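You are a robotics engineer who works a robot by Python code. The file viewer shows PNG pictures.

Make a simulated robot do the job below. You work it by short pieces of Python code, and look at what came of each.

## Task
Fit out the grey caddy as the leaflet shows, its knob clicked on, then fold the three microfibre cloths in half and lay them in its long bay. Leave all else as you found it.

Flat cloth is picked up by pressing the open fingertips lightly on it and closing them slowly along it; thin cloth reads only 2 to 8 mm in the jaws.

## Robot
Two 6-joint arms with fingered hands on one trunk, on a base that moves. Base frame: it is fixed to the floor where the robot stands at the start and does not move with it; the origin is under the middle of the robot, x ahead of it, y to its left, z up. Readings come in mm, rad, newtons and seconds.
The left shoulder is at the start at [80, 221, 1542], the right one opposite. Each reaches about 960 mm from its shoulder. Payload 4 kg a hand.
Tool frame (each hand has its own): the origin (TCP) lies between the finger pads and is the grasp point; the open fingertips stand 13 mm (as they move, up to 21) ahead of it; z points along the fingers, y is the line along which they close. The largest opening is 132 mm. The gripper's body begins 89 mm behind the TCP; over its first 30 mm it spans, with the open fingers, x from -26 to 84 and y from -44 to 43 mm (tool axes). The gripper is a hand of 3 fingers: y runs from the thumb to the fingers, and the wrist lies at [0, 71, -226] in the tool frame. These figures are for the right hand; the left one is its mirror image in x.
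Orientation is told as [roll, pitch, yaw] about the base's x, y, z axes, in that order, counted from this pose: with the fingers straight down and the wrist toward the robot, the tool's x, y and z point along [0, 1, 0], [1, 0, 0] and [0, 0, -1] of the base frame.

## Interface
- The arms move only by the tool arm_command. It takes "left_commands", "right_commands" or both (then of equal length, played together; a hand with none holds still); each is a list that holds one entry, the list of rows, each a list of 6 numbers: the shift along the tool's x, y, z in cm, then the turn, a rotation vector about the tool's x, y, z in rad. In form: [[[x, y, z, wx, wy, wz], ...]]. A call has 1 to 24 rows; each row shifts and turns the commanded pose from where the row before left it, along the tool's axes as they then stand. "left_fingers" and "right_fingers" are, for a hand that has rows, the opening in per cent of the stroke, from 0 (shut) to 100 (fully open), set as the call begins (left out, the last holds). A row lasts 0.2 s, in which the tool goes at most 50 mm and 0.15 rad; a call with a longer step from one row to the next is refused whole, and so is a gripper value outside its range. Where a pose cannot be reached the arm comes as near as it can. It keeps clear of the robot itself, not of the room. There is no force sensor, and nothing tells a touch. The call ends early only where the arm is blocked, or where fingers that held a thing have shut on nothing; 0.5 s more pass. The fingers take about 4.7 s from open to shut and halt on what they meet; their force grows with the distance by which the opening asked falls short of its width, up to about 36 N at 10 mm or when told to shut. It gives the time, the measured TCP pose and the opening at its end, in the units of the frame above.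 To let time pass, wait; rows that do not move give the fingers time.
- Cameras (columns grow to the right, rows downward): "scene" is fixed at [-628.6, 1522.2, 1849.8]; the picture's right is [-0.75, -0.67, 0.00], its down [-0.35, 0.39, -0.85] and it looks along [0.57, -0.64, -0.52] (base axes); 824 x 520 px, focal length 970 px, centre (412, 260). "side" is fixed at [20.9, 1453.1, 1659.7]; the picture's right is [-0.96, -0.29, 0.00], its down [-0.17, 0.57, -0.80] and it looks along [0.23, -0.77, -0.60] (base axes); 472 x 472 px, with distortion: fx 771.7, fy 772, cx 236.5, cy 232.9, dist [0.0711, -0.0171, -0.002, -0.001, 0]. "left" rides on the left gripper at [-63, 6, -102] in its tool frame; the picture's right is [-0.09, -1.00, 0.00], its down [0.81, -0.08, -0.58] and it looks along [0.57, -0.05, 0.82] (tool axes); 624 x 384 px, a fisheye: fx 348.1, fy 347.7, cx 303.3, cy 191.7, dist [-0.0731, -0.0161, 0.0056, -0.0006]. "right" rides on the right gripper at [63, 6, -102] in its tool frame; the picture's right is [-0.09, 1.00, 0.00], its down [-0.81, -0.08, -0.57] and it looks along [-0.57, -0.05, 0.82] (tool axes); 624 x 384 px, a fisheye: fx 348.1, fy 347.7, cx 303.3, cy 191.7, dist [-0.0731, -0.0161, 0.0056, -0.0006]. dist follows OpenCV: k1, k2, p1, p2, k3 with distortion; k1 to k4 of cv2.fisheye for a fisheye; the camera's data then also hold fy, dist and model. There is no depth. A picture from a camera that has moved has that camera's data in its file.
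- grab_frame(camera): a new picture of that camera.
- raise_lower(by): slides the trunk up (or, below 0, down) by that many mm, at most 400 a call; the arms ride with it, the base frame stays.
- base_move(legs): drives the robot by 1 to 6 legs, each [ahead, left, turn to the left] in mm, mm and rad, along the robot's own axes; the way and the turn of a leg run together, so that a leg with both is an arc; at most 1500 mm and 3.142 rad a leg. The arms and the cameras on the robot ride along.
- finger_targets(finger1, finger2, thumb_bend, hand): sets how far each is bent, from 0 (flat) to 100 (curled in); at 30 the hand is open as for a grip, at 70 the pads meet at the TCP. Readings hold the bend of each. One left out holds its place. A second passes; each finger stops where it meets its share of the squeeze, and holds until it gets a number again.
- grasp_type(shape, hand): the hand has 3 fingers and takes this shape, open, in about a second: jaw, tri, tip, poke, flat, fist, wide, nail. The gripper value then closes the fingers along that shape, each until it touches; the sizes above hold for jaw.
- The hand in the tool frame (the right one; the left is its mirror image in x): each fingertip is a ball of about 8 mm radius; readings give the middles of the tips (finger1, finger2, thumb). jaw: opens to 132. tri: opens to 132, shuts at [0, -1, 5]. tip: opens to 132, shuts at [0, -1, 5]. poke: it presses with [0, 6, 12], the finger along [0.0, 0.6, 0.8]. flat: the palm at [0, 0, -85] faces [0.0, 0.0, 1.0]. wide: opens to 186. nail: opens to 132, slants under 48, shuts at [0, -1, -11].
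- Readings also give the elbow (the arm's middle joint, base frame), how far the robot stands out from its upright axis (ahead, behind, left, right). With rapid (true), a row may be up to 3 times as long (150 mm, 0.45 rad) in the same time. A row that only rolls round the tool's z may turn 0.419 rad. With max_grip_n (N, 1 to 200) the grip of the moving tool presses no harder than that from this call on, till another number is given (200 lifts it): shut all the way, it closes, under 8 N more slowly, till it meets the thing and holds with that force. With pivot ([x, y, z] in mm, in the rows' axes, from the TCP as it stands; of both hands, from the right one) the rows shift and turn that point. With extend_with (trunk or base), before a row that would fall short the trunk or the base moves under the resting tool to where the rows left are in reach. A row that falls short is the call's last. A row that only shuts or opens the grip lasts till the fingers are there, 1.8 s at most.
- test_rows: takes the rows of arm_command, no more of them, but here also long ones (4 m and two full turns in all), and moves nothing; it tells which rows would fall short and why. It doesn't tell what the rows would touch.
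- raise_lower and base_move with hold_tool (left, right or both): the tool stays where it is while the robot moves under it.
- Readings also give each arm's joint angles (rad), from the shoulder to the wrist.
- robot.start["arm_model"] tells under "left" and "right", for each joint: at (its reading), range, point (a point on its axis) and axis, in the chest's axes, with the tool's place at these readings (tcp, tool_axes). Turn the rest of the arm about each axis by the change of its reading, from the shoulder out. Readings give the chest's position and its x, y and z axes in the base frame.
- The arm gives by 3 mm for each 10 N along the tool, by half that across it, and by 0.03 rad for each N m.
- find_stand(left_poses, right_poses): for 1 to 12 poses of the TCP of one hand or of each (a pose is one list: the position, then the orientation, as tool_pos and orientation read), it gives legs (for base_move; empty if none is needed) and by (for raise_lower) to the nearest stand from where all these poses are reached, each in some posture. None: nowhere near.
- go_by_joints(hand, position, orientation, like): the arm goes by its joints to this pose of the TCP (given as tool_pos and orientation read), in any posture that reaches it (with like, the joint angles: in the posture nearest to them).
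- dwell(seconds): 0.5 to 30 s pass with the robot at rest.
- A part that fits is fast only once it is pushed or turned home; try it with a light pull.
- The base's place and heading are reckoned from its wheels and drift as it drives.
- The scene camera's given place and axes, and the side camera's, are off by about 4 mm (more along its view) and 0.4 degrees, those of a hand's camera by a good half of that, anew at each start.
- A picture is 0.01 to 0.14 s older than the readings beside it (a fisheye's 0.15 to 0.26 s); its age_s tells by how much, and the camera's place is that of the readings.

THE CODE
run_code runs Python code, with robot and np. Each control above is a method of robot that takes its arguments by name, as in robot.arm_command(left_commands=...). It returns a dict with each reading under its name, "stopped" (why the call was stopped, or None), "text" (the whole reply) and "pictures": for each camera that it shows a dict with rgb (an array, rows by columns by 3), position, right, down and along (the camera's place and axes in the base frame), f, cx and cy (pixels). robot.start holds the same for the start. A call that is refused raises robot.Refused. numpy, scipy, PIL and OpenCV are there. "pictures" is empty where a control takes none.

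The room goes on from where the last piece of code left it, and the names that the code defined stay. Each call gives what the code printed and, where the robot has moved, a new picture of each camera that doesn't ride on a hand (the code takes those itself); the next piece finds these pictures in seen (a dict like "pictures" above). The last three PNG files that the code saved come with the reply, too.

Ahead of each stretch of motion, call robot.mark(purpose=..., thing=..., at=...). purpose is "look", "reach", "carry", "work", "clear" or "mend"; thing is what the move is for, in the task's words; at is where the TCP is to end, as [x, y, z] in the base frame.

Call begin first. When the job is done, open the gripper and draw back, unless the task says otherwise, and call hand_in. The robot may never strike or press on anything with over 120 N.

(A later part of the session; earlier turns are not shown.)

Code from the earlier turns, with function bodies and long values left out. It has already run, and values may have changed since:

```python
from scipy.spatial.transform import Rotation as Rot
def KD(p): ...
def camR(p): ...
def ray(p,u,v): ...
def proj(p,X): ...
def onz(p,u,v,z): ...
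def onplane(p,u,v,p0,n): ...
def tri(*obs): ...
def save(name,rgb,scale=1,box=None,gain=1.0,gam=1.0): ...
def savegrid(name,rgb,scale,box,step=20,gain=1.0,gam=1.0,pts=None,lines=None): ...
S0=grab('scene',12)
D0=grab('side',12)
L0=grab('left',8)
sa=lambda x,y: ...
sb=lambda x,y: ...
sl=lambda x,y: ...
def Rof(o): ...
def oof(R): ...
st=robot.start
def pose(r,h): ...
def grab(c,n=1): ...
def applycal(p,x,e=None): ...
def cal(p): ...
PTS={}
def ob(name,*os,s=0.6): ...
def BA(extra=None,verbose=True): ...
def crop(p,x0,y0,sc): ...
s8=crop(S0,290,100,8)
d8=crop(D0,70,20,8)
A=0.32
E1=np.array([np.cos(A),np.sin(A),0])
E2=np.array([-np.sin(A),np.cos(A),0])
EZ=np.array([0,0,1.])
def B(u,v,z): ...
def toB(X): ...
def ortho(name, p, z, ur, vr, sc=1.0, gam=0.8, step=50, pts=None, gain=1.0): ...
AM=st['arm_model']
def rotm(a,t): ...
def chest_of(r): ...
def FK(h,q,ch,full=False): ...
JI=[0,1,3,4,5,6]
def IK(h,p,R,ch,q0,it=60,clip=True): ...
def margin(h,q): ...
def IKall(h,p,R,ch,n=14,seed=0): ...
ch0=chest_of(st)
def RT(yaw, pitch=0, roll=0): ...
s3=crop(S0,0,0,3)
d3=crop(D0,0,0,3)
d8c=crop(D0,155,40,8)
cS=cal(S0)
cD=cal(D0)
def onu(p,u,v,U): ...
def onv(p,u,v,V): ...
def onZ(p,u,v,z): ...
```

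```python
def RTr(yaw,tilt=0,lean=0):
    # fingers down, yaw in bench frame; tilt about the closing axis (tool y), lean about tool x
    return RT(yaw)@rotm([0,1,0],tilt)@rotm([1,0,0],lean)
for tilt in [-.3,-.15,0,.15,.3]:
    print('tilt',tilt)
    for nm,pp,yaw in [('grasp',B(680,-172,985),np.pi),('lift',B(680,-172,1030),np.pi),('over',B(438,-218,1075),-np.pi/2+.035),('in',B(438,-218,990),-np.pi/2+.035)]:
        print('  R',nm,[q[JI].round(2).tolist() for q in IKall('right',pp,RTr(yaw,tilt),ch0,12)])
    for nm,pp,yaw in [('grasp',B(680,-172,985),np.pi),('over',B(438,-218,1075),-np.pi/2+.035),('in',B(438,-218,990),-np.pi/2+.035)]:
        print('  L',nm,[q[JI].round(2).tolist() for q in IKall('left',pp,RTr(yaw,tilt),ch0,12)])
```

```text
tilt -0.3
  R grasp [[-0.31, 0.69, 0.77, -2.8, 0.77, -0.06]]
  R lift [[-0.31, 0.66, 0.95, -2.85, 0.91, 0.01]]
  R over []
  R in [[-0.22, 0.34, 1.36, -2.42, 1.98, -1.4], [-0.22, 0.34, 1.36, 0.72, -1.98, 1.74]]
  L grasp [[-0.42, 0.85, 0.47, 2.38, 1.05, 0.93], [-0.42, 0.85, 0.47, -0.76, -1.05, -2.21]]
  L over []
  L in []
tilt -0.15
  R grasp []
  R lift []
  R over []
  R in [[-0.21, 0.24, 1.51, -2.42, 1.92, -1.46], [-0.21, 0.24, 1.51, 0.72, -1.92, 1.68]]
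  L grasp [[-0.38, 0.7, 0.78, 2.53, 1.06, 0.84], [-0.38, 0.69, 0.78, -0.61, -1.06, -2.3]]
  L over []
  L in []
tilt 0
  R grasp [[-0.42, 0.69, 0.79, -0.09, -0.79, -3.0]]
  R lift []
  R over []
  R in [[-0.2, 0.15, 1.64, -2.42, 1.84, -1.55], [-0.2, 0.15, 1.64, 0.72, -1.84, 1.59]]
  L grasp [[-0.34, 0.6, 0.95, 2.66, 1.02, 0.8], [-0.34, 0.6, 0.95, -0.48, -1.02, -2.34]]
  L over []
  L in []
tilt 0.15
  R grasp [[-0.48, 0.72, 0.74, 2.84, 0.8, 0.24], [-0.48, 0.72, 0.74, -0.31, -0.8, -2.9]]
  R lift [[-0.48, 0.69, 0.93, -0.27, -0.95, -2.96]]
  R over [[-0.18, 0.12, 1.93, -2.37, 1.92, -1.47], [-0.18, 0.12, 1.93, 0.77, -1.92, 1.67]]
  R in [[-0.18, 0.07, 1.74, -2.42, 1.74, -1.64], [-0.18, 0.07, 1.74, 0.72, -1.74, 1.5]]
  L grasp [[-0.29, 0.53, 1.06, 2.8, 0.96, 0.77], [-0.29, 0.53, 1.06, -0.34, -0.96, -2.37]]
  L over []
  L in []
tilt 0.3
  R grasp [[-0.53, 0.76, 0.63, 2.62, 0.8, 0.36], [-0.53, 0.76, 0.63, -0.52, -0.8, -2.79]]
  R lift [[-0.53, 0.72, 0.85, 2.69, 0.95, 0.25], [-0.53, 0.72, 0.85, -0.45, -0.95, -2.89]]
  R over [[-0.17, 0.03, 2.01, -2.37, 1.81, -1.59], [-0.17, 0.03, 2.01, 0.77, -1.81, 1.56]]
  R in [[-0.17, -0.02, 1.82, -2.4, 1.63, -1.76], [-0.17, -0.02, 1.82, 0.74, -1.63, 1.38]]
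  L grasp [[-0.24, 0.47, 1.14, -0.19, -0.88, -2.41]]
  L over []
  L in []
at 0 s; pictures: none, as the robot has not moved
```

```python
# closed-form-ish check by shoulder place
def chest_at(u,v,head,z=1542.3):
    # base at bench coords (u,v), heading in base frame
    Rz=rotm(EZ,head); c=B(u,v,0)+Rz@np.array([6.4,0,0]); c[2]=z
    return c,Rz@rotm(EZ,0.003)@ch0[1]
def chest_for_shoulder(h,su,sv,head,z):
    c,C=chest_at(0,0,head,z); s=C@np.array(AM[h]['point'][1])+c
    d=B(su,sv,0)-s; d[2]=0
    return c+d,C
def track(h,poses,ch,q0):
    q=np.array(q0); out=[]
    for p,R in poses:
        q,e=IK(h,p,R,ch,q,30,clip=False)
        if e>1: return None
        out.append(q.copy())
    return np.array(out)
def hpath(tilt):
    W=[(680,-172,985,np.pi),(680,-172,1015,np.pi),(640,-172,1062,np.pi+.1),(590,-180,1062,np.pi+.4),(540,-195,1062,np.pi+.8),(490,-205,1062,np.pi+1.2),(438,-218,1062,1.5*np.pi+.035),(438,-218,989,1.5*np.pi+.035)]
    return [(B(*w[:3]),RTr(w[3],tilt)) for w in W]
res=[]
for su in [-40,10,60,110]:
  for sv in [-300,-235,-180,-120,-60,0]:
    best=(-9,)
    for z in [1542,1585]:
      ch=chest_for_shoulder('right',su,sv,0.15,z)
      for tilt in [-.3,-.15,0,.15,.3]:
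        ps=hpath(tilt)[::-1]
        for q0 in [[-.2,.15,0,1.64,-2.42,1.84,-1.55],[-.2,.15,0,1.64,.72,-1.84,1.59]]:
            Q=track('right',ps,ch,q0)
            if Q is None: continue
            m=min(margin('right',q) for q in Q)
            if m>best[0]: best=(round(m,2),z,tilt,q0[4])
    print(su,sv,best)
```

```text
-40 -300 (-9,)
-40 -235 (-9,)
-40 -180 (-9,)
-40 -120 (-9,)
-40 -60 (-9,)
-40 0 (-9,)
10 -300 (np.float64(-0.03), 1585, -0.3, -2.42)
10 -235 (np.float64(-0.04), 1585, -0.3, -2.42)
10 -180 (np.float64(-0.05), 1585, -0.15, 0.72)
10 -120 (np.float64(-0.04), 1585, 0, 0.72)
10 -60 (np.float64(-0.02), 1585, 0.15, 0.72)
10 0 (np.float64(-0.05), 1585, 0.3, 0.72)
60 -300 (np.float64(-0.07), 1585, -0.3, -2.42)
60 -235 (np.float64(-0.09), 1585, -0.3, -2.42)
60 -180 (np.float64(-0.09), 1585, -0.15, -2.42)
60 -120 (np.float64(-0.09), 1585, 0, 0.72)
60 -60 (np.float64(-0.07), 1585, 0.3, 0.72)
60 0 (np.float64(-0.07), 1585, 0.3, 0.72)
110 -300 (np.float64(-0.09), 1585, -0.3, -2.42)
110 -235 (np.float64(-0.12), 1585, -0.3, -2.42)
110 -180 (np.float64(-0.13), 1585, -0.15, -2.42)
110 -120 (np.float64(-0.09), 1585, 0.15, 0.72)
110 -60 (np.float64(-0.07), 1585, 0.3, 0.72)
110 0 (np.float64(-0.14), 1585, 0.3, 0.72)
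at 0 s; pictures: none, as the robot has not moved
```

```python
def hpath2(Tloc,Rloc):
    # Tloc: grasp point from the divider's bottom centre in its start axes (bench), Rloc: tool rotation at grasp
    W=[(680,-172,842,0),(680,-172,872,0),(640,-172,920,.1),(590,-180,920,.4),(540,-195,920,.8),(490,-205,920,1.2),(438,-218,920,.5*np.pi+.035),(438,-218,846,.5*np.pi+.035)]
    return [(B(*w[:3])+rotm(EZ,w[3])@B(*Tloc),rotm(EZ,w[3])@Rloc) for w in W]
def evalp(h,ps,ch):
    best=(-9,None)
    for q0 in IKall(h,*ps[-1],ch,8):
        Q=track(h,ps[::-1],ch,q0)
        if Q is None: continue
        m=min(margin(h,q) for q in Q)
        if m>best[0]: best=(round(float(m),2),Q[::-1])
    return best
for dz in [0,43]:
  ch=(ch0[0]+[0,0,dz],ch0[1])
  for T in [(0,0,146),(0,-30,146),(0,-55,146),(0,-63,100),(0,-115,58)]:
    print(dz,T,[(t,evalp('right',hpath2(T,RTr(np.pi,t)),ch)[0]) for t in [-.45,-.3,-.2,-.1,0]])
for dz in [0,-100,-200]:
  ch=(ch0[0]+[0,0,dz],ch0[1])
  m,Q=evalp('right',hpath2((0,0,146),RT(0,-np.pi/2)),ch); print('level',dz,m); print(None if Q is None else Q[:,JI].round(2))
```

```text
0 (0, 0, 146) [(-0.45, -9), (-0.3, -0.13), (-0.2, -0.11), (-0.1, -0.23), (0, -0.28)]
0 (0, -30, 146) [(-0.45, -0.13), (-0.3, -0.09), (-0.2, -0.07), (-0.1, -0.17), (0, -0.22)]
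0 (0, -55, 146) [(-0.45, -0.09), (-0.3, -0.06), (-0.2, -0.03), (-0.1, -0.11), (0, -0.16)]
0 (0, -63, 100) [(-0.45, -9), (-0.3, 0.05), (-0.2, 0.02), (-0.1, -0.07), (0, -0.14)]
0 (0, -115, 58) [(-0.45, -9), (-0.3, -9), (-0.2, -9), (-0.1, -9), (0, -9)]
43 (0, 0, 146) [(-0.45, -0.09), (-0.3, -0.05), (-0.2, -0.08), (-0.1, -0.22), (0, -0.31)]
43 (0, -30, 146) [(-0.45, -9), (-0.3, -0.01), (-0.2, -0.03), (-0.1, -0.15), (0, -0.23)]
43 (0, -55, 146) [(-0.45, -9), (-0.3, 0.03), (-0.2, 0.0), (-0.1, -0.09), (0, -0.16)]
43 (0, -63, 100) [(-0.45, -9), (-0.3, -9), (-0.2, -9), (-0.1, -9), (0, -9)]
43 (0, -115, 58) [(-0.45, -9), (-0.3, -9), (-0.2, -9), (-0.1, -9), (0, -9)]
level 0 0.12
[[-0.46  0.26  1.03 -0.26 -0.43  0.32]
 [-0.46  0.23  1.17 -0.21 -0.54  0.27]
 [-0.42  0.08  1.5   0.   -0.71 -0.  ]
 [-0.23 -0.01  1.6   0.5  -0.85 -0.68]
 [-0.01  0.04  1.55  0.81 -1.24 -1.25]
 [ 0.1   0.16  1.39  0.87 -1.6  -1.61]
 [ 0.12  0.3   1.21  0.8  -1.89 -1.94]
 [ 0.12  0.38  0.86  0.76 -1.7  -2.13]]
level -100 -0.08
[[-0.46  0.19  1.42 -0.16 -0.75  0.2 ]
 [-0.46  0.19  1.51 -0.14 -0.84  0.19]
 [-0.42  0.09  1.77  0.   -1.   -0.  ]
 [-0.23  0.01  1.88  0.41 -1.11 -0.52]
 [-0.01  0.05  1.82  0.77 -1.44 -1.04]
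 [ 0.1   0.17  1.68  0.9  -1.79 -1.39]
 [ 0.12  0.29  1.51  0.9  -2.09 -1.7 ]
 [ 0.12  0.29  1.3   0.82 -1.94 -1.88]]
level -200 -9
None
at 0 s; pictures: none, as the robot has not moved
```

```python
from scipy.spatial.transform import Slerp
from scipy.interpolate import PchipInterpolator
LAST=dict(st); CMD={h:pose(st,h) for h in ['left','right']}
def upd(r):
    for k,v in r.items():
        if k!='pictures': LAST[k]=v
    return r
def rv(Ra,Rb): return Rot.from_matrix(Ra.T@Rb).as_rotvec()
def rows_of(start,poses):
    p,R=start; out=[]
    for q,Q in poses:
        out.append([float(x) for x in np.concatenate([R.T@(q-p)/10,rv(R,Q)])]); p,R=q,Q
    return out
def dense(W,smooth=0.0,n=400,kr=300):
    # polyline through poses, corners rounded over `smooth` mm
    L=[0]
    for a,b in zip(W[:-1],W[1:]): L.append(L[-1]+max(np.linalg.norm(b[0]-a[0]),kr*np.linalg.norm(rv(a[1],b[1])),1e-3))
    s=np.linspace(0,L[-1],n)
    P=np.stack([np.interp(s,L,[w[0][i] for w in W]) for i in range(3)],1)
    Q=Slerp(L,Rot.from_matrix(np.array([w[1] for w in W])))(s).as_quat()
    for i in range(1,n):
        if Q[i]@Q[i-1]<0: Q[i]*=-1
    k=int(smooth/L[-1]*n)
    if k>0:
        k=min(k,n//3)
        def sm(X):
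            Xp=np.vstack([2*X[0]-X[k:0:-1],X,2*X[-1]-X[-2:-k-2:-1]]); w=np.hanning(2*k+3)[1:-1]; w/=w.sum()
            return np.stack([np.convolve(Xp[:,i],w,'valid') for i in range(X.shape[1])],1)
        P=sm(P); Q=sm(Q)
    return P,Rot.from_quat(Q)
def sample(W,n=None,smooth=0,vmax=40,wmax=0.13,ease=True):
    P,Q=dense(W,smooth)
    d=np.maximum(np.linalg.norm(np.diff(P,axis=0),axis=1)/vmax,(Q[:-1].inv()*Q[1:]).magnitude()/wmax)+1e-9
    s=np.concatenate([[0],np.cumsum(d)])
    def prof(n):
        w=np.ones(n)
        if ease and n>=3: w[0]=.55; w[-1]=.4
        if ease and n>=6: w[-2]=.75
        return w
    if n is None:
        n=1
        while prof(n).sum()<s[-1]-1e-6: n+=1
    w=prof(n); t=np.cumsum(w)/w.sum()*s[-1]; t[-1]=s[-1]
    Pn=np.stack([np.interp(t,s,P[:,i]) for i in range(3)],1); Qn=Slerp(s,Q)(np.clip(t,0,s[-1])).as_matrix()
    return [(Pn[i],Qn[i]) for i in range(n)]
def plan(left=None,right=None,n=None,**kw):
    T={h:[CMD[h]]+list(w) for h,w in [('left',left),('right',right)] if w is not None}
    if n is None: n=max(len(sample(W,None,**kw)) for W in T.values())
    return {h:sample(W,n,**kw) for h,W in T.items()}
def check(pl,show=False):
    ch=chest_of(LAST)
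    for h,ps in pl.items():
        Q=track(h,ps,ch,LAST[h+'_joint angles'])
        if Q is None: print(h,'own IK fails'); continue
        wr=np.array([toB(p+R@np.array([0,71,-226])) for p,R in ps])
        print(h,'rows',len(ps),'margin %.2f'%min(margin(h,q) for q in Q),'max dq %.2f'%np.abs(np.diff(np.vstack([LAST[h+'_joint angles'],Q]),axis=0)).max(),'end q',Q[-1][JI].round(2),'wrist max u %.0f'%wr[:,0].max())
        if show:
            for (p,R),q in zip(ps,Q): print('   ',toB(p).round(0),q[JI].round(2))
def test(pl):
    kw={h+'_commands':[rows_of(CMD[h],ps)[:24]] for h,ps in pl.items()}
    print(robot.test_rows(**kw)['text'][:900])
def stat(hs=('left','right')):
    for h in hs:
        p,R=pose(LAST,h)
        print(h,'at',toB(p).round(1),'err',toB(p-CMD[h][0]).round(1),'rot err',toB(R@rv(CMD[h][1],R)).round(3),'open',LAST[h+'_opening'],'q',np.array(LAST[h+'_joint angles'])[JI].round(2))
    print('t',LAST['clock'],'chest',LAST['chest position'],'stopped',LAST.get('stopped'))
def run(pl,lf=None,rf=None,quiet=False,**kw):
    n=len(next(iter(pl.values())))
    for i0 in range(0,n,24):
        k={h+'_commands':[rows_of(CMD[h],ps[i0:i0+24])] for h,ps in pl.items()}
        if lf is not None: k['left_fingers']=lf
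        if rf is not None: k['right_fingers']=rf
        r=upd(robot.arm_command(**k,**kw))
        for h,ps in pl.items(): CMD[h]=ps[i0:i0+24][-1]
        if r['stopped']:
            print('STOPPED',r['text']); stat(pl.keys())
            for h in pl: CMD[h]=pose(r,h)
            return r
    if not quiet: stat(pl.keys())
    return r
def mark(purpose,thing,p): robot.mark(purpose=purpose,thing=thing,at=[float(x) for x in p])
def jointway(h,goal,q1,P=None,k=8):
    ch=chest_of(LAST); q0=np.array(LAST[h+'_joint angles']); out=[]
    for i in range(1,k):
        t=i/k; p,R=FK(h,q0+(q1-q0)*t,ch)
        u,s,vt=np.linalg.svd(R); R=u@vt
        out.append((p if P is None else P(t),R))
    return out+[goal]
gL=(B(520,10,1040),RT(np.pi))
sol=IKall('left',*gL,ch0); print(sol)
qL=[q for q in sol if q[5]<0][0]
p0=CMD['left'][0]
WL=jointway('left',gL,qL,lambda t:p0+(gL[0]-p0)*np.array([t,t,min(1,t*2.2)]))
gR=(B(470,-215,1035),RT(0,-0.85))
WR=[(B(490,-400,1010),RT(-.25,-.3)),gR]
pl=plan(left=WL,right=WR,smooth=40,wmax=.145); check(pl,True); test(pl)
```

```text
[array([-0.201, -0.045,  0.   ,  2.02 ,  2.808,  1.357,  0.487]), array([-0.201, -0.046,  0.   ,  2.02 , -0.334, -1.358, -2.654])]
left rows 22 margin 0.07 max dq 0.16 end q [-0.2  -0.05  2.02 -0.33 -1.36 -2.65] wrist max u 484
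    [528.  56. 960.] [ 0.01 -0.08  1.83 -0.01 -1.93 -0.09]
    [528.  54. 969.] [ 0.02 -0.09  1.87 -0.04 -1.91 -0.24]
    [527.  52. 978.] [ 0.04 -0.11  1.9  -0.05 -1.89 -0.4 ]
    [527.  49. 988.] [ 0.06 -0.11  1.93 -0.07 -1.87 -0.56]
    [526.  47. 997.] [ 0.08 -0.11  1.95 -0.08 -1.84 -0.71]
    [ 526.   45. 1006.] [ 0.09 -0.11  1.97 -0.09 -1.82 -0.86]
    [ 526.   42. 1015.] [ 0.1  -0.11  1.99 -0.1  -1.8  -1.01]
    [ 525.   40. 1024.] [ 0.1  -0.1   2.01 -0.11 -1.78 -1.16]
    [ 525.   38. 1030.] [ 0.1  -0.09  2.01 -0.12 -1.76 -1.29]
    [ 524.   35. 1036.] [ 0.1  -0.08  2.02 -0.12 -1.74 -1.43]
    [ 524.   33. 1040.] [ 0.09 -0.07  2.02 -0.13 -1.71 -1.56]
    [ 524.   31. 1040.] [ 0.08 -0.06  2.02 -0.14 -1.67 -1.68]
    [ 523.   29. 1040.] [ 0.06 -0.05  2.02 -0.15 -1.64 -1.8 ]
    [ 523.   26. 1040.] [ 0.04 -0.04  2.01 -0.16 -1.6  -1.92]
    [ 522.   24. 1040.] [ 0.02 -0.04  2.01 -0.18 -1.57 -2.03]
    [ 522.   22. 1040.] [-0.01 -0.03  2.01 -0.19 -1.53 -2.14]
    [ 522.   19. 1040.] [-0.04 -0.03  2.01 -0.22 -1.5  -2.25]
    [ 521.   17. 1040.] [-0.07 -0.03  2.02 -0.24 -1.47 -2.35]
    [ 521.   15. 1040.] [-0.11 -0.03  2.02 -0.27 -1.43 -2.45]
    [ 520.   13. 1040.] [-0.15 -0.04  2.02 -0.3  -1.4  -2.54]
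    [ 520.   11. 1040.] [-0.19 -0.04  2.02 -0.32 -1.37 -2.62]
    [ 520.   10. 1040.] [-0.2  -0.05  2.02 -0.33 -1.36 -2.65]
right rows 22 margin -0.18 max dq 0.20 end q [-0.38 -0.09  1.98 -0.01 -1.74  0.06] wrist max u 564
    [ 501. -455.  958.] [ 0.09  0.73  0.65 -0.06 -2.05 -0.1 ]
    [ 499. -445.  967.] [ 0.08  0.63  0.86 -0.06 -2.11 -0.11]
    [ 497. -436.  975.] [ 0.06  0.56  1.01 -0.06 -2.15 -0.11]
    [ 496. -427.  984.] [ 0.05  0.51  1.13 -0.05 -2.17 -0.11]
    [ 494. -418.  993.] [ 0.04  0.45  1.24 -0.05 -2.19 -0.1 ]
    [ 492. -408. 1001.] [ 0.02  0.41  1.34 -0.04 -2.19 -0.1 ]
    [ 490. -397. 1007.] [ 0.01  0.36  1.43 -0.03 -2.19 -0.09]
    [ 488. -385. 1011.] [-0.01  0.32  1.5  -0.03 -2.18 -0.09]
    [ 487. -372. 1014.] [-0.03  0.28  1.56 -0.02 -2.16 -0.08]
    [ 486. -359. 1016.] [-0.06  0.25  1.61 -0.01 -2.14 -0.07]
    [ 484. -346. 1017.] [-0.08  0.21  1.66 -0.   -2.12 -0.06]
    [ 483. -333. 1019.] [-0.1   0.18  1.71  0.01 -2.09 -0.06]
    [ 481. -320. 1021.] [-0.13  0.15  1.75  0.01 -2.06 -0.05]
    [ 480. -307. 1023.] [-0.15  0.11  1.79  0.01 -2.03 -0.04]
    [ 479. -295. 1024.] [-0.18  0.08  1.83  0.02 -1.99 -0.03]
    [ 477. -282. 1026.] [-0.21  0.05  1.86  0.02 -1.96 -0.02]
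    [ 476. -269. 1028.] [-0.24  0.02  1.89  0.02 -1.92 -0.  ]
    [ 474. -256. 1029.] [-0.27 -0.01  1.92  0.01 -1.88  0.01]
    [ 473. -243. 1031.] [-0.3  -0.03  1.94  0.01 -1.84  0.02]
    [ 472. -230. 1033.] [-0.34 -0.06  1.96  0.   -1.79  0.04]
    [ 471. -220. 1034.] [-0.36 -0.08  1.97 -0.01 -1.76  0.05]
    [ 470. -215. 1035.] [-0.38 -0.09  1.98 -0.01 -1.74  0.06]
right hand would fall short: row 1, 2, 3, 4, 5, 6, 7, 8, 9, 10, 11, 12, 13, 14, 15, 16, 17, 18, 19, 20 (row 1: joint 5 at its end (1 is at the shoulder); short by 7.0 mm and 0.017 rad; another posture of the arm reaches the last pose; with extend_with the robot looks for a place from which the rows are in reach)
left fingertips at the last pose, as now bent (base frame): [[415.0, 161.0, 1035.0], [423.0, 139.0, 1035.0], [560.0, 197.0, 1037.0]]
right fingertips at the last pose, as now bent (base frame): [[558.0, -28.0, 1088.0], [565.0, -51.0, 1088.0], [468.0, -71.0, 977.0]]
at 0 s; pictures: scene, side
```

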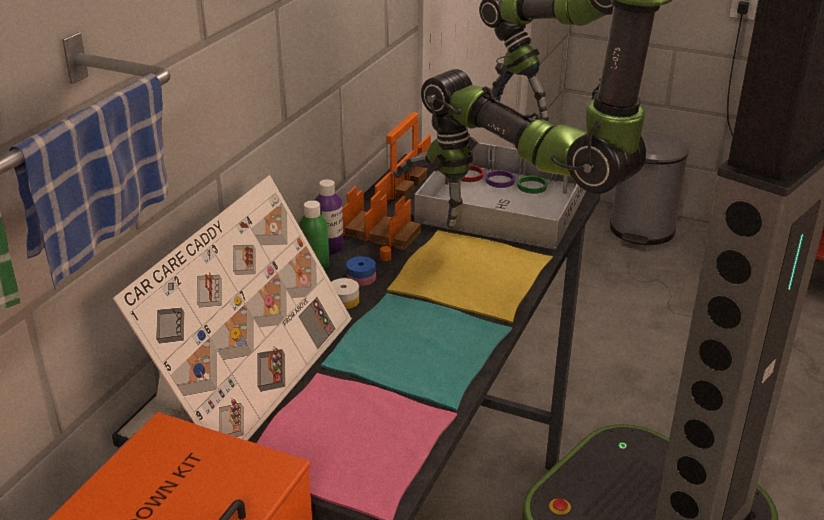

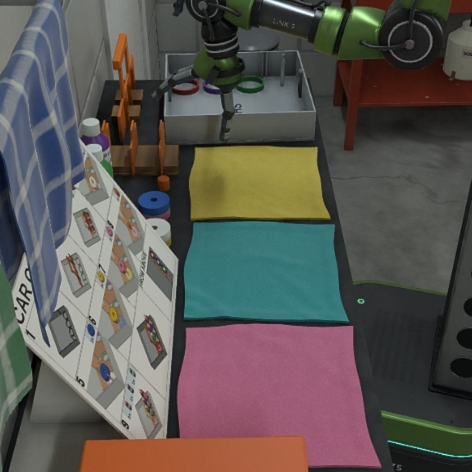

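```python
gR=(B(425,-200,1005),RT(0,-0.8))
WR=[(B(490,-430,968),RT(-.28,-.35)),(B(465,-350,1003),RT(-.18,-.68)),gR]
pl=plan(left=WL,right=WR,smooth=40,wmax=.145); check(pl)
t=robot.test_rows(**{h+'_commands':[rows_of(CMD[h],ps)] for h,ps in pl.items()})['text']; print(t)
if 'fall short' not in t:
    mark('reach','long divider with handle',gR[0])
    run(pl,lf=30,rf=36)
    L1=grab('left',8); R1=grab('right',8); S1=grab('scene',8); D1=grab('side',8)
    save('a.png',L1['rgb'],2.5,gam=.75); save('b.png',R1['rgb'],2.5,gam=.75)
    print(LAST['text'])
```

```text
left rows 22 margin 0.07 max dq 0.16 end q [-0.2  -0.05  2.02 -0.33 -1.36 -2.65] wrist max u 484
right rows 22 margin -0.07 max dq 0.20 end q [-0.43 -0.19  2.   -0.01 -1.71  0.11] wrist max u 562
right hand would fall short: row 1, 2, 3, 4, 5, 6, 7, 8, 9, 10, 11, 12, 13, 14, 15, 16, 17, 18, 19, 20, 21 (row 1: joint 5 at its end (1 is at the shoulder); short by 4.0 mm and 0.035 rad; another posture of the arm reaches the last pose; with extend_with the robot looks for a place from which the rows are in reach)
left fingertips at the last pose, as now bent (base frame): [[415.0, 161.0, 1035.0], [423.0, 139.0, 1035.0], [560.0, 197.0, 1037.0]]
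right fingertips at the last pose, as now bent (base frame): [[513.0, -27.0, 1056.0], [520.0, -50.0, 1056.0], [417.0, -71.0, 949.0]]
at 0 s; pictures: scene, side
```

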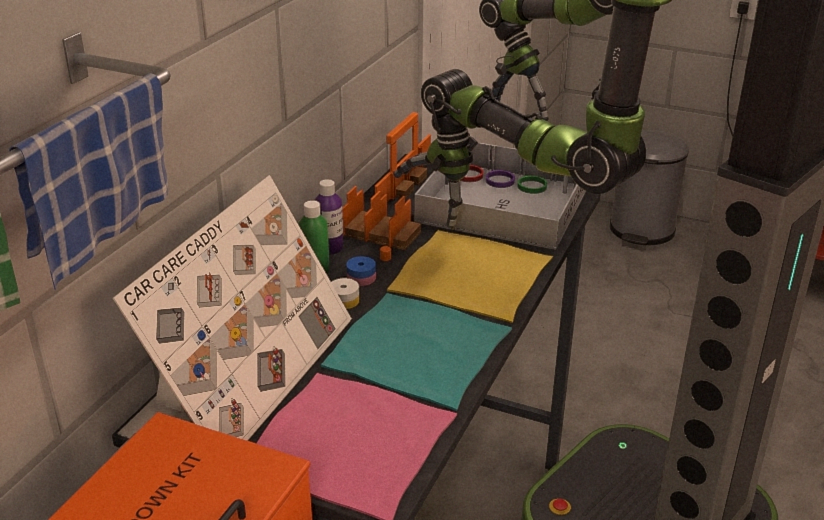

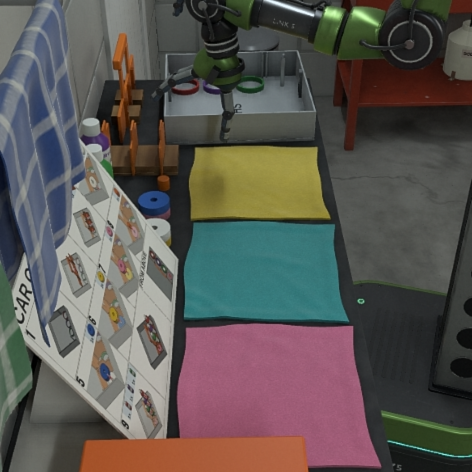

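```python
gR=(B(425,-200,1005),RT(0,-0.8))
qR,e=IK('right',*gR,ch0,[-0.43,-0.19,0,2.,-0.01,-1.71,0.11])
q0=np.array(st['right_joint angles']); off=CMD['right'][0]-FK('right',q0,ch0)[0]
WR=[]
for t in np.linspace(0,1,11)[1:-1]:
    q=q0+(qR-q0)*t; q[5]=q0[5]+(qR[5]-q0[5])*min(1,t*2.5)**.8
    p,R=FK('right',q,ch0); u,s,vt=np.linalg.svd(R)
    WR.append((p+off*(1-t),u@vt))
WR.append(gR)
pl=plan(left=WL,right=WR,smooth=20,wmax=.145); check({'right':pl['right']},True)
t=robot.test_rows(**{h+'_commands':[rows_of(CMD[h],ps)] for h,ps in pl.items()})['text']; print(t)
```

```text
right rows 22 margin 0.03 max dq 0.08 end q [-0.43 -0.19  2.   -0.01 -1.71  0.11] wrist max u 569
    [ 508. -455.  949.] [ 0.08  0.78  0.54 -0.06 -1.97 -0.09]
    [ 518. -447.  942.] [ 0.06  0.73  0.61 -0.06 -1.94 -0.09]
    [ 528. -437.  935.] [ 0.04  0.68  0.68 -0.06 -1.9  -0.08]
    [ 536. -425.  929.] [ 0.01  0.63  0.76 -0.06 -1.87 -0.07]
    [ 544. -412.  925.] [-0.01  0.58  0.84 -0.05 -1.83 -0.06]
    [ 550. -398.  922.] [-0.04  0.53  0.92 -0.05 -1.8  -0.05]
    [ 554. -383.  921.] [-0.07  0.48  1.   -0.05 -1.76 -0.04]
    [ 557. -366.  922.] [-0.1   0.42  1.08 -0.05 -1.73 -0.02]
    [ 555. -349.  924.] [-0.13  0.37  1.17 -0.04 -1.71 -0.01]
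    [ 548. -332.  926.] [-0.16  0.31  1.24 -0.04 -1.71 -0.  ]
    [ 540. -317.  929.] [-0.18  0.26  1.32 -0.04 -1.71  0.01]
    [ 531. -302.  933.] [-0.21  0.22  1.39 -0.03 -1.71  0.02]
    [ 521. -287.  938.] [-0.24  0.17  1.47 -0.03 -1.71  0.03]
    [ 510. -274.  944.] [-0.26  0.12  1.54 -0.03 -1.71  0.04]
    [ 499. -261.  951.] [-0.29  0.07  1.61 -0.03 -1.71  0.05]
    [ 488. -249.  958.] [-0.31  0.03  1.68 -0.02 -1.71  0.06]
    [ 476. -238.  966.] [-0.34 -0.02  1.74 -0.02 -1.71  0.07]
    [ 464. -228.  975.] [-0.36 -0.06  1.81 -0.02 -1.71  0.08]
    [ 452. -218.  984.] [-0.38 -0.1   1.87 -0.02 -1.71  0.09]
    [ 439. -210.  994.] [-0.41 -0.14  1.93 -0.01 -1.72  0.1 ]
    [ 430. -203. 1001.] [-0.42 -0.17  1.98 -0.01 -1.71  0.11]
    [ 425. -200. 1005.] [-0.43 -0.19  2.   -0.01 -1.71  0.11]
every row is in reach
left fingertips at the last pose, as now bent (base frame): [[415.0, 161.0, 1035.0], [423.0, 139.0, 1035.0], [561.0, 197.0, 1037.0]]
right fingertips at the last pose, as now bent (base frame): [[513.0, -27.0, 1056.0], [520.0, -50.0, 1056.0], [417.0, -72.0, 950.0]]
at 0 s; pictures: scene, side
```

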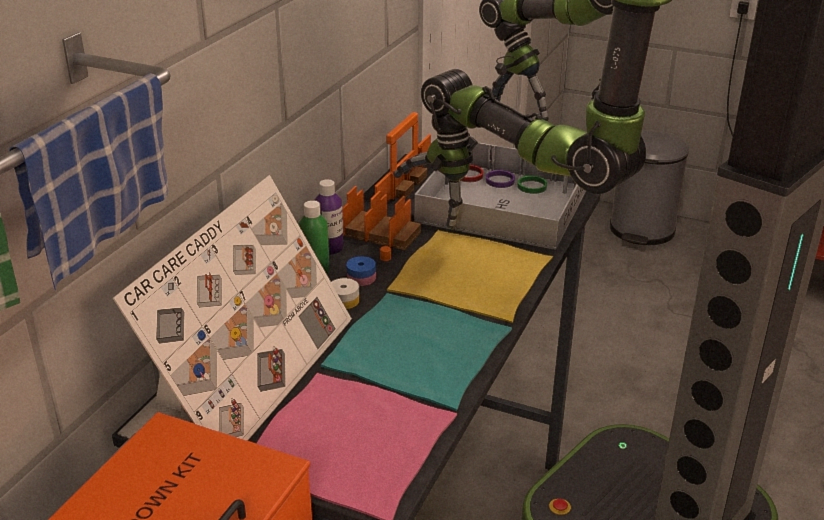

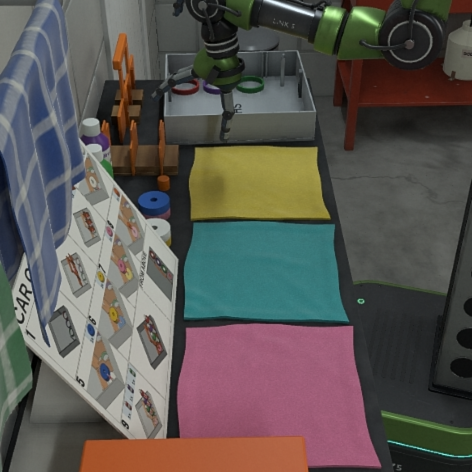

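```python
WR=[(B(503,-450,955),RT(-.31,-.2)),(B(490,-420,980),RT(-.27,-.55)),(B(465,-355,1003),RT(-.19,-.76)),gR]
pl=plan(left=WL,right=WR,smooth=25,wmax=.145); check(pl)
print([ (toB(p+R@np.array([0,-75,4])).round(0).tolist()) for p,R in pl['right'][8::2]])
def ok(pl):
    t=robot.test_rows(**{h+'_commands':[rows_of(CMD[h],ps)[:24]] for h,ps in pl.items()})['text']
    if 'fall short' in t: print(t); return False
    return True
if ok(pl):
    mark('reach','long divider with handle',gR[0])
    run(pl,lf=30,rf=36)
    L1=grab('left',8); R1=grab('right',8); S1=grab('scene',8); D1=grab('side',8)
    save('a.png',L1['rgb'],2.5,gam=.75); save('b.png',R1['rgb'],2.5,gam=.75)
    print(LAST['text'])
```

```text
left rows 22 margin 0.07 max dq 0.16 end q [-0.2  -0.05  2.02 -0.33 -1.36 -2.65] wrist max u 484
right rows 22 margin -0.04 max dq 0.18 end q [-0.43 -0.19  2.   -0.01 -1.71  0.11] wrist max u 562
[[428.0, -397.0, 938.0], [420.0, -368.0, 944.0], [412.0, -337.0, 948.0], [403.0, -304.0, 948.0], [394.0, -270.0, 948.0], [385.0, -236.0, 948.0], [377.0, -207.0, 948.0]]
right hand would fall short: row 2, 3, 4, 5, 6, 7, 8, 9, 10, 11, 12, 13, 14, 15, 16, 17, 18, 19, 20, 21 (row 2: joint 5 at its end (1 is at the shoulder); short by 3.0 mm and 0.052 rad; another posture of the arm reaches the last pose; with extend_with the robot looks for a place from which the rows are in reach)
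left fingertips at the last pose, as now bent (base frame): [[415.0, 161.0, 1035.0], [423.0, 139.0, 1035.0], [561.0, 197.0, 1037.0]]
right fingertips at the last pose, as now bent (base frame): [[513.0, -27.0, 1056.0], [520.0, -50.0, 1056.0], [417.0, -71.0, 949.0]]
at 0 s; pictures: scene, side
```

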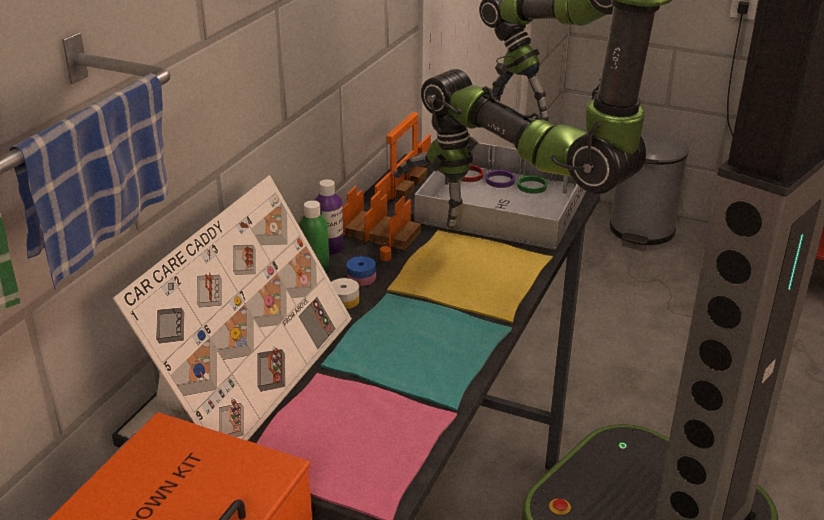

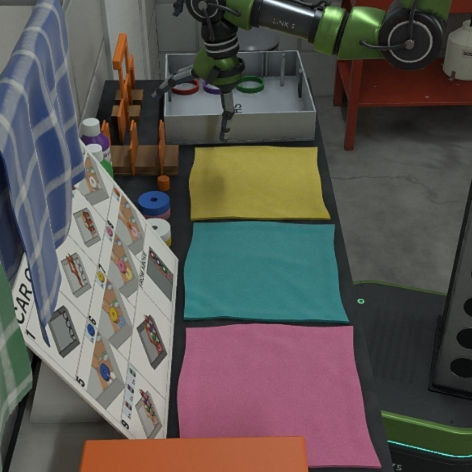

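```python
WR=[(B(518,-448,942),RT(-.31,-.18)),(B(512,-425,968),RT(-.27,-.55)),(B(480,-360,1000),RT(-.19,-.78)),gR]
pl=plan(left=WL,right=WR,smooth=20,wmax=.145); check(pl)
print([ (toB(p+R@np.array([0,-75,4])).round(0).tolist()) for p,R in pl['right'][6::2]])
if ok(pl):
    mark('reach','long divider with handle',gR[0])
    run(pl,lf=30,rf=36)
    L1=grab('left',8); R1=grab('right',8); S1=grab('scene',8); D1=grab('side',8)
    save('a.png',L1['rgb'],2.5,gam=.75); save('b.png',R1['rgb'],2.5,gam=.75)
    print(LAST['text'])
```

```text
left rows 22 margin 0.07 max dq 0.16 end q [-0.2  -0.05  2.02 -0.33 -1.36 -2.65] wrist max u 484
right rows 22 margin 0.01 max dq 0.15 end q [-0.43 -0.19  2.   -0.01 -1.71  0.11] wrist max u 565
[[450.0, -413.0, 925.0], [448.0, -398.0, 929.0], [437.0, -370.0, 938.0], [426.0, -340.0, 945.0], [414.0, -305.0, 946.0], [401.0, -271.0, 947.0], [389.0, -237.0, 947.0], [378.0, -207.0, 948.0]]
left at [ 519.4   11.  1040.2] err [-0.6  1.   0.2] rot err [-0.004 -0.002 -0.   ] open 41.0 q [-0.2  -0.05  2.03 -0.33 -1.36 -2.66]
right at [ 424.  -199.5 1006. ] err [-1.   0.5  1. ] rot err [-0.     0.002  0.001] open 46.8 q [-0.44 -0.19  2.01 -0.01 -1.72  0.12]
t 5.8 chest [2.2, 0.1, 1542.3] stopped None
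clock: 5.8
left_tool_pos: [489.6, 173.8, 1040.2]
left_orientation: [0.004, 0.002, -2.822]
left_opening: 41.0
left_shape: jaw
left_bend: [58.0, 58.0, 58.0]
left_fingertips: [[-12.6, 27.6, 4.6], [12.4, 27.6, 4.8], [0.1, -29.3, 4.6]]
left_joint angles: [-0.201, -0.052, 0.0, 2.032, -0.332, -1.356, -2.655]
left_elbow: [98.0, 217.0, 1166.0]
right_tool_pos: [465.2, -56.0, 1006.0]
right_orientation: [0.0, -0.798, 0.321]
right_opening: 46.8
right_shape: jaw
right_bend: [56.0, 56.0, 56.0]
right_fingertips: [[11.8, 31.2, 4.9], [-12.0, 30.5, 4.7], [0.4, -32.9, 4.4]]
right_joint angles: [-0.438, -0.194, 0.0, 2.014, -0.012, -1.719, 0.115]
right_elbow: [48.0, -236.0, 1167.0]
left joints allow a turn about the tool's z of: [0.175, -1.222]
right joints allow a turn about the tool's z of: [2.793, -3.142]
trunk travel left (down, up): [-795.0, 45.0]
robot x, y, heading: [-2.2, -0.5, -0.003]
stands out: [560.0, 290.0, 300.0, 320.0]
chest position: [2.2, 0.1, 1542.3]
chest axes: [[1.0, 0.0, -0.0014], [0.0, 1.0, -0.0001], [0.0014, 0.0001, 1.0]]
at 6 s; pictures: scene, side, a.png, b.png
```

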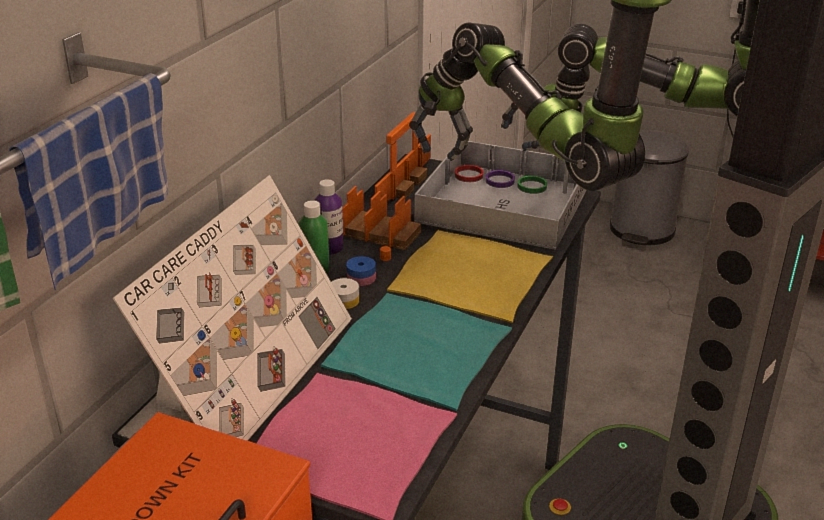

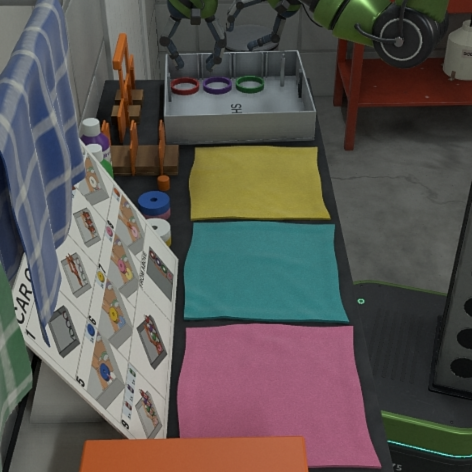

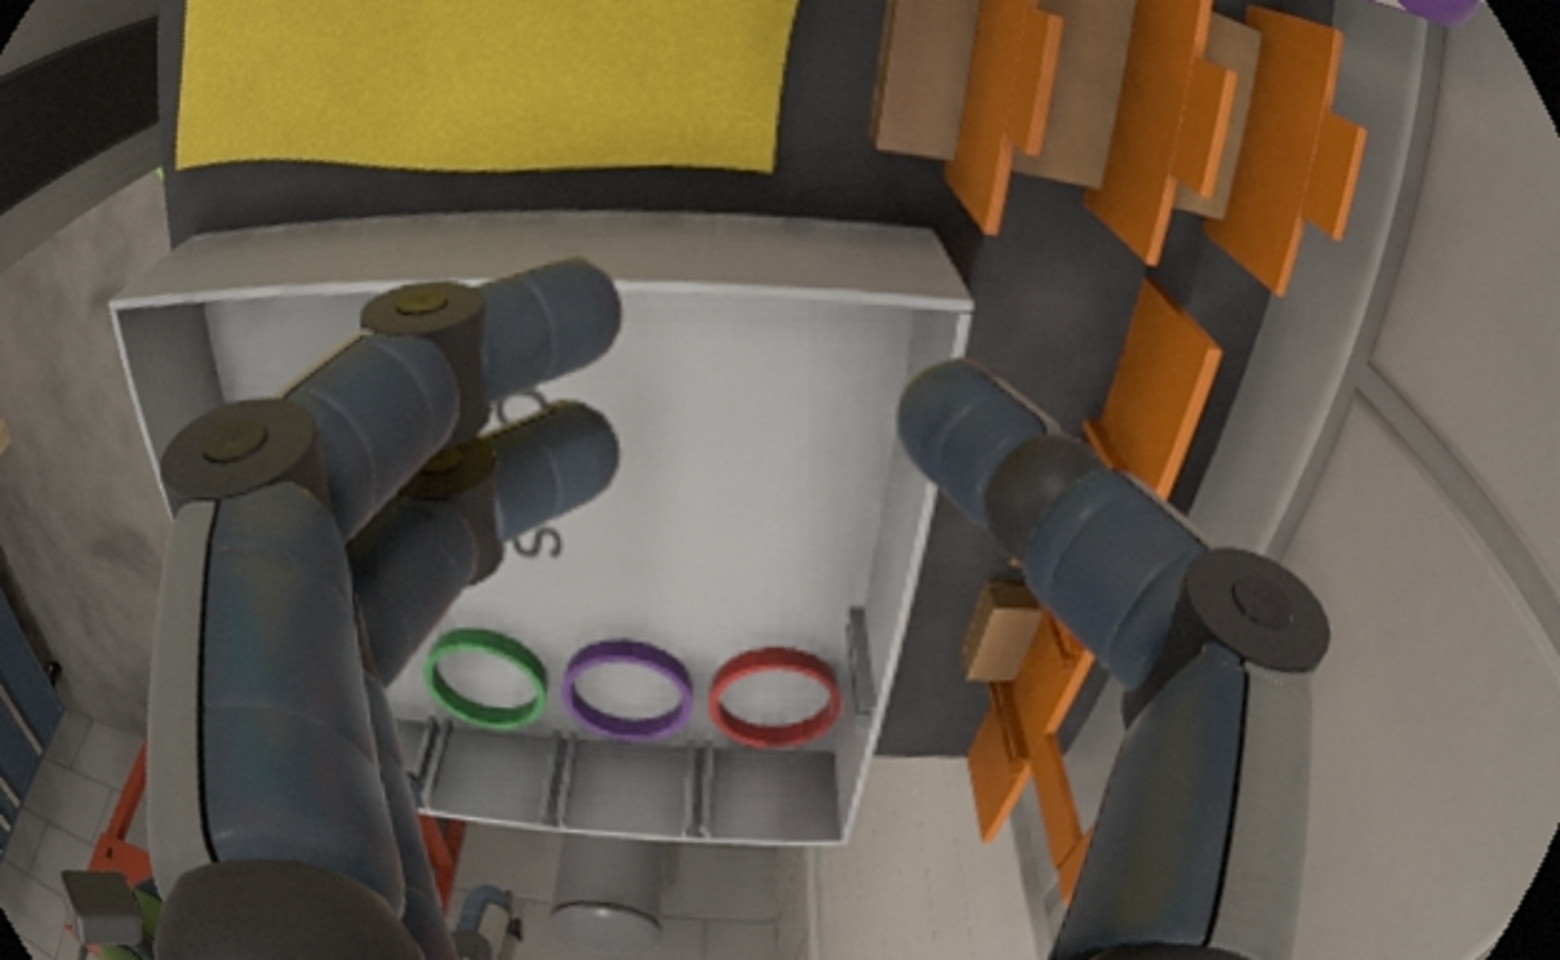

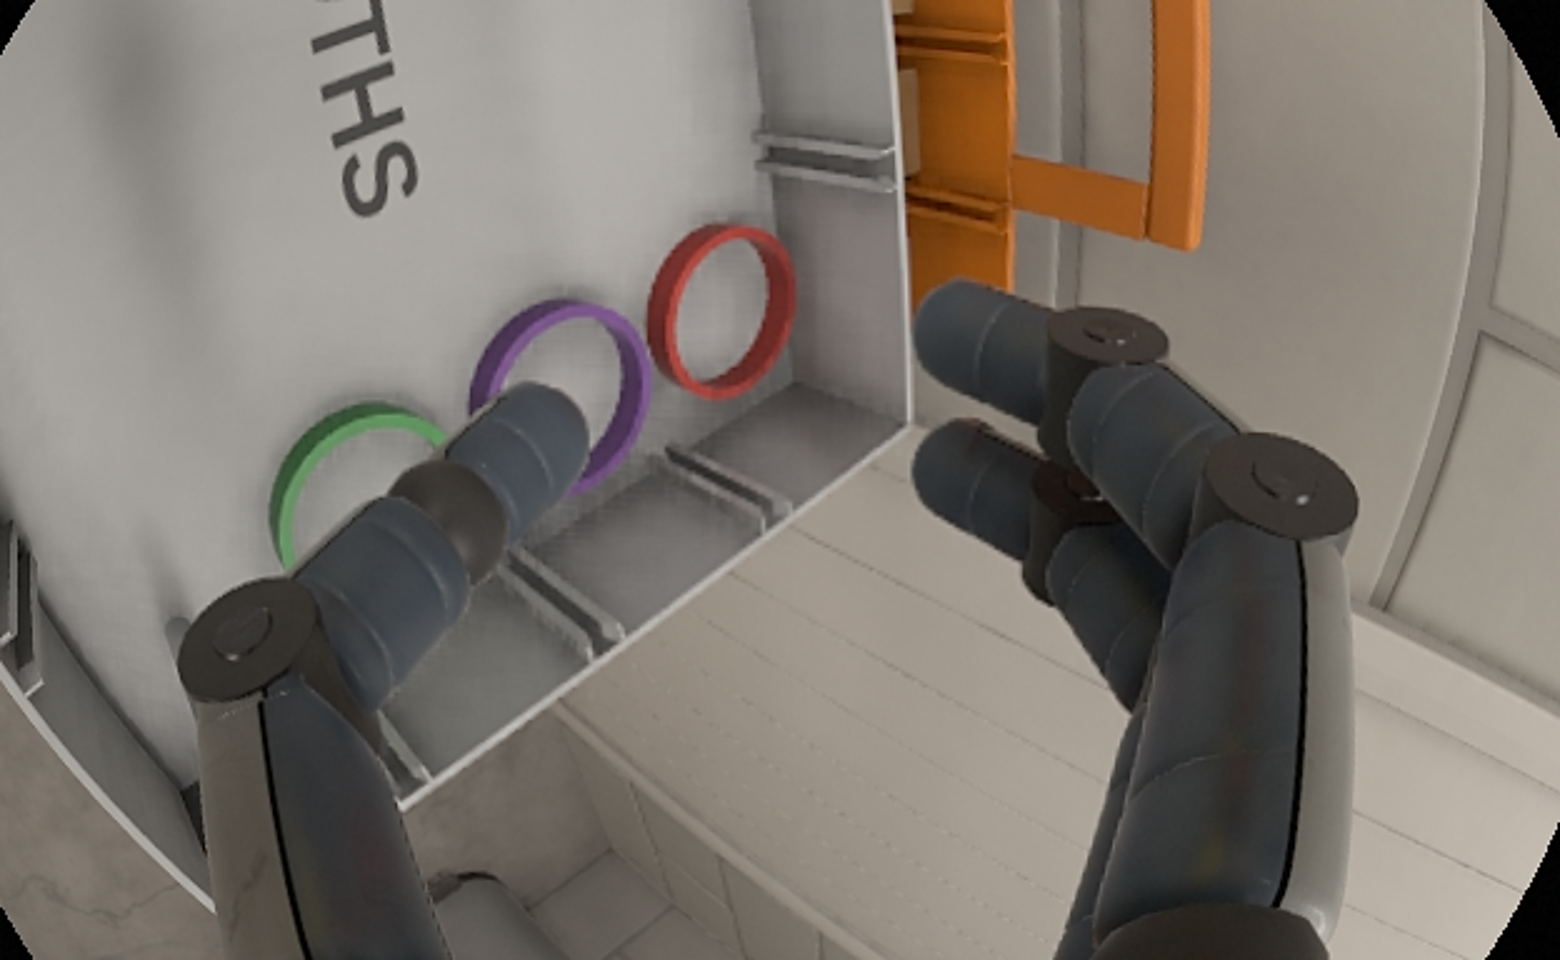

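```python
savegrid('a.png',R1['rgb'],7,(240,0,420,230),gam=.8,step=10)
savegrid('b.png',L1['rgb'],7,(160,220,380,350),gam=.8,step=10)
savegrid('c.png',L1['rgb'],7,(330,0,560,200),gam=.8,step=10)
st1=dict(LAST)
```

```text
at 6 s; pictures: a.png, b.png, c.png
```

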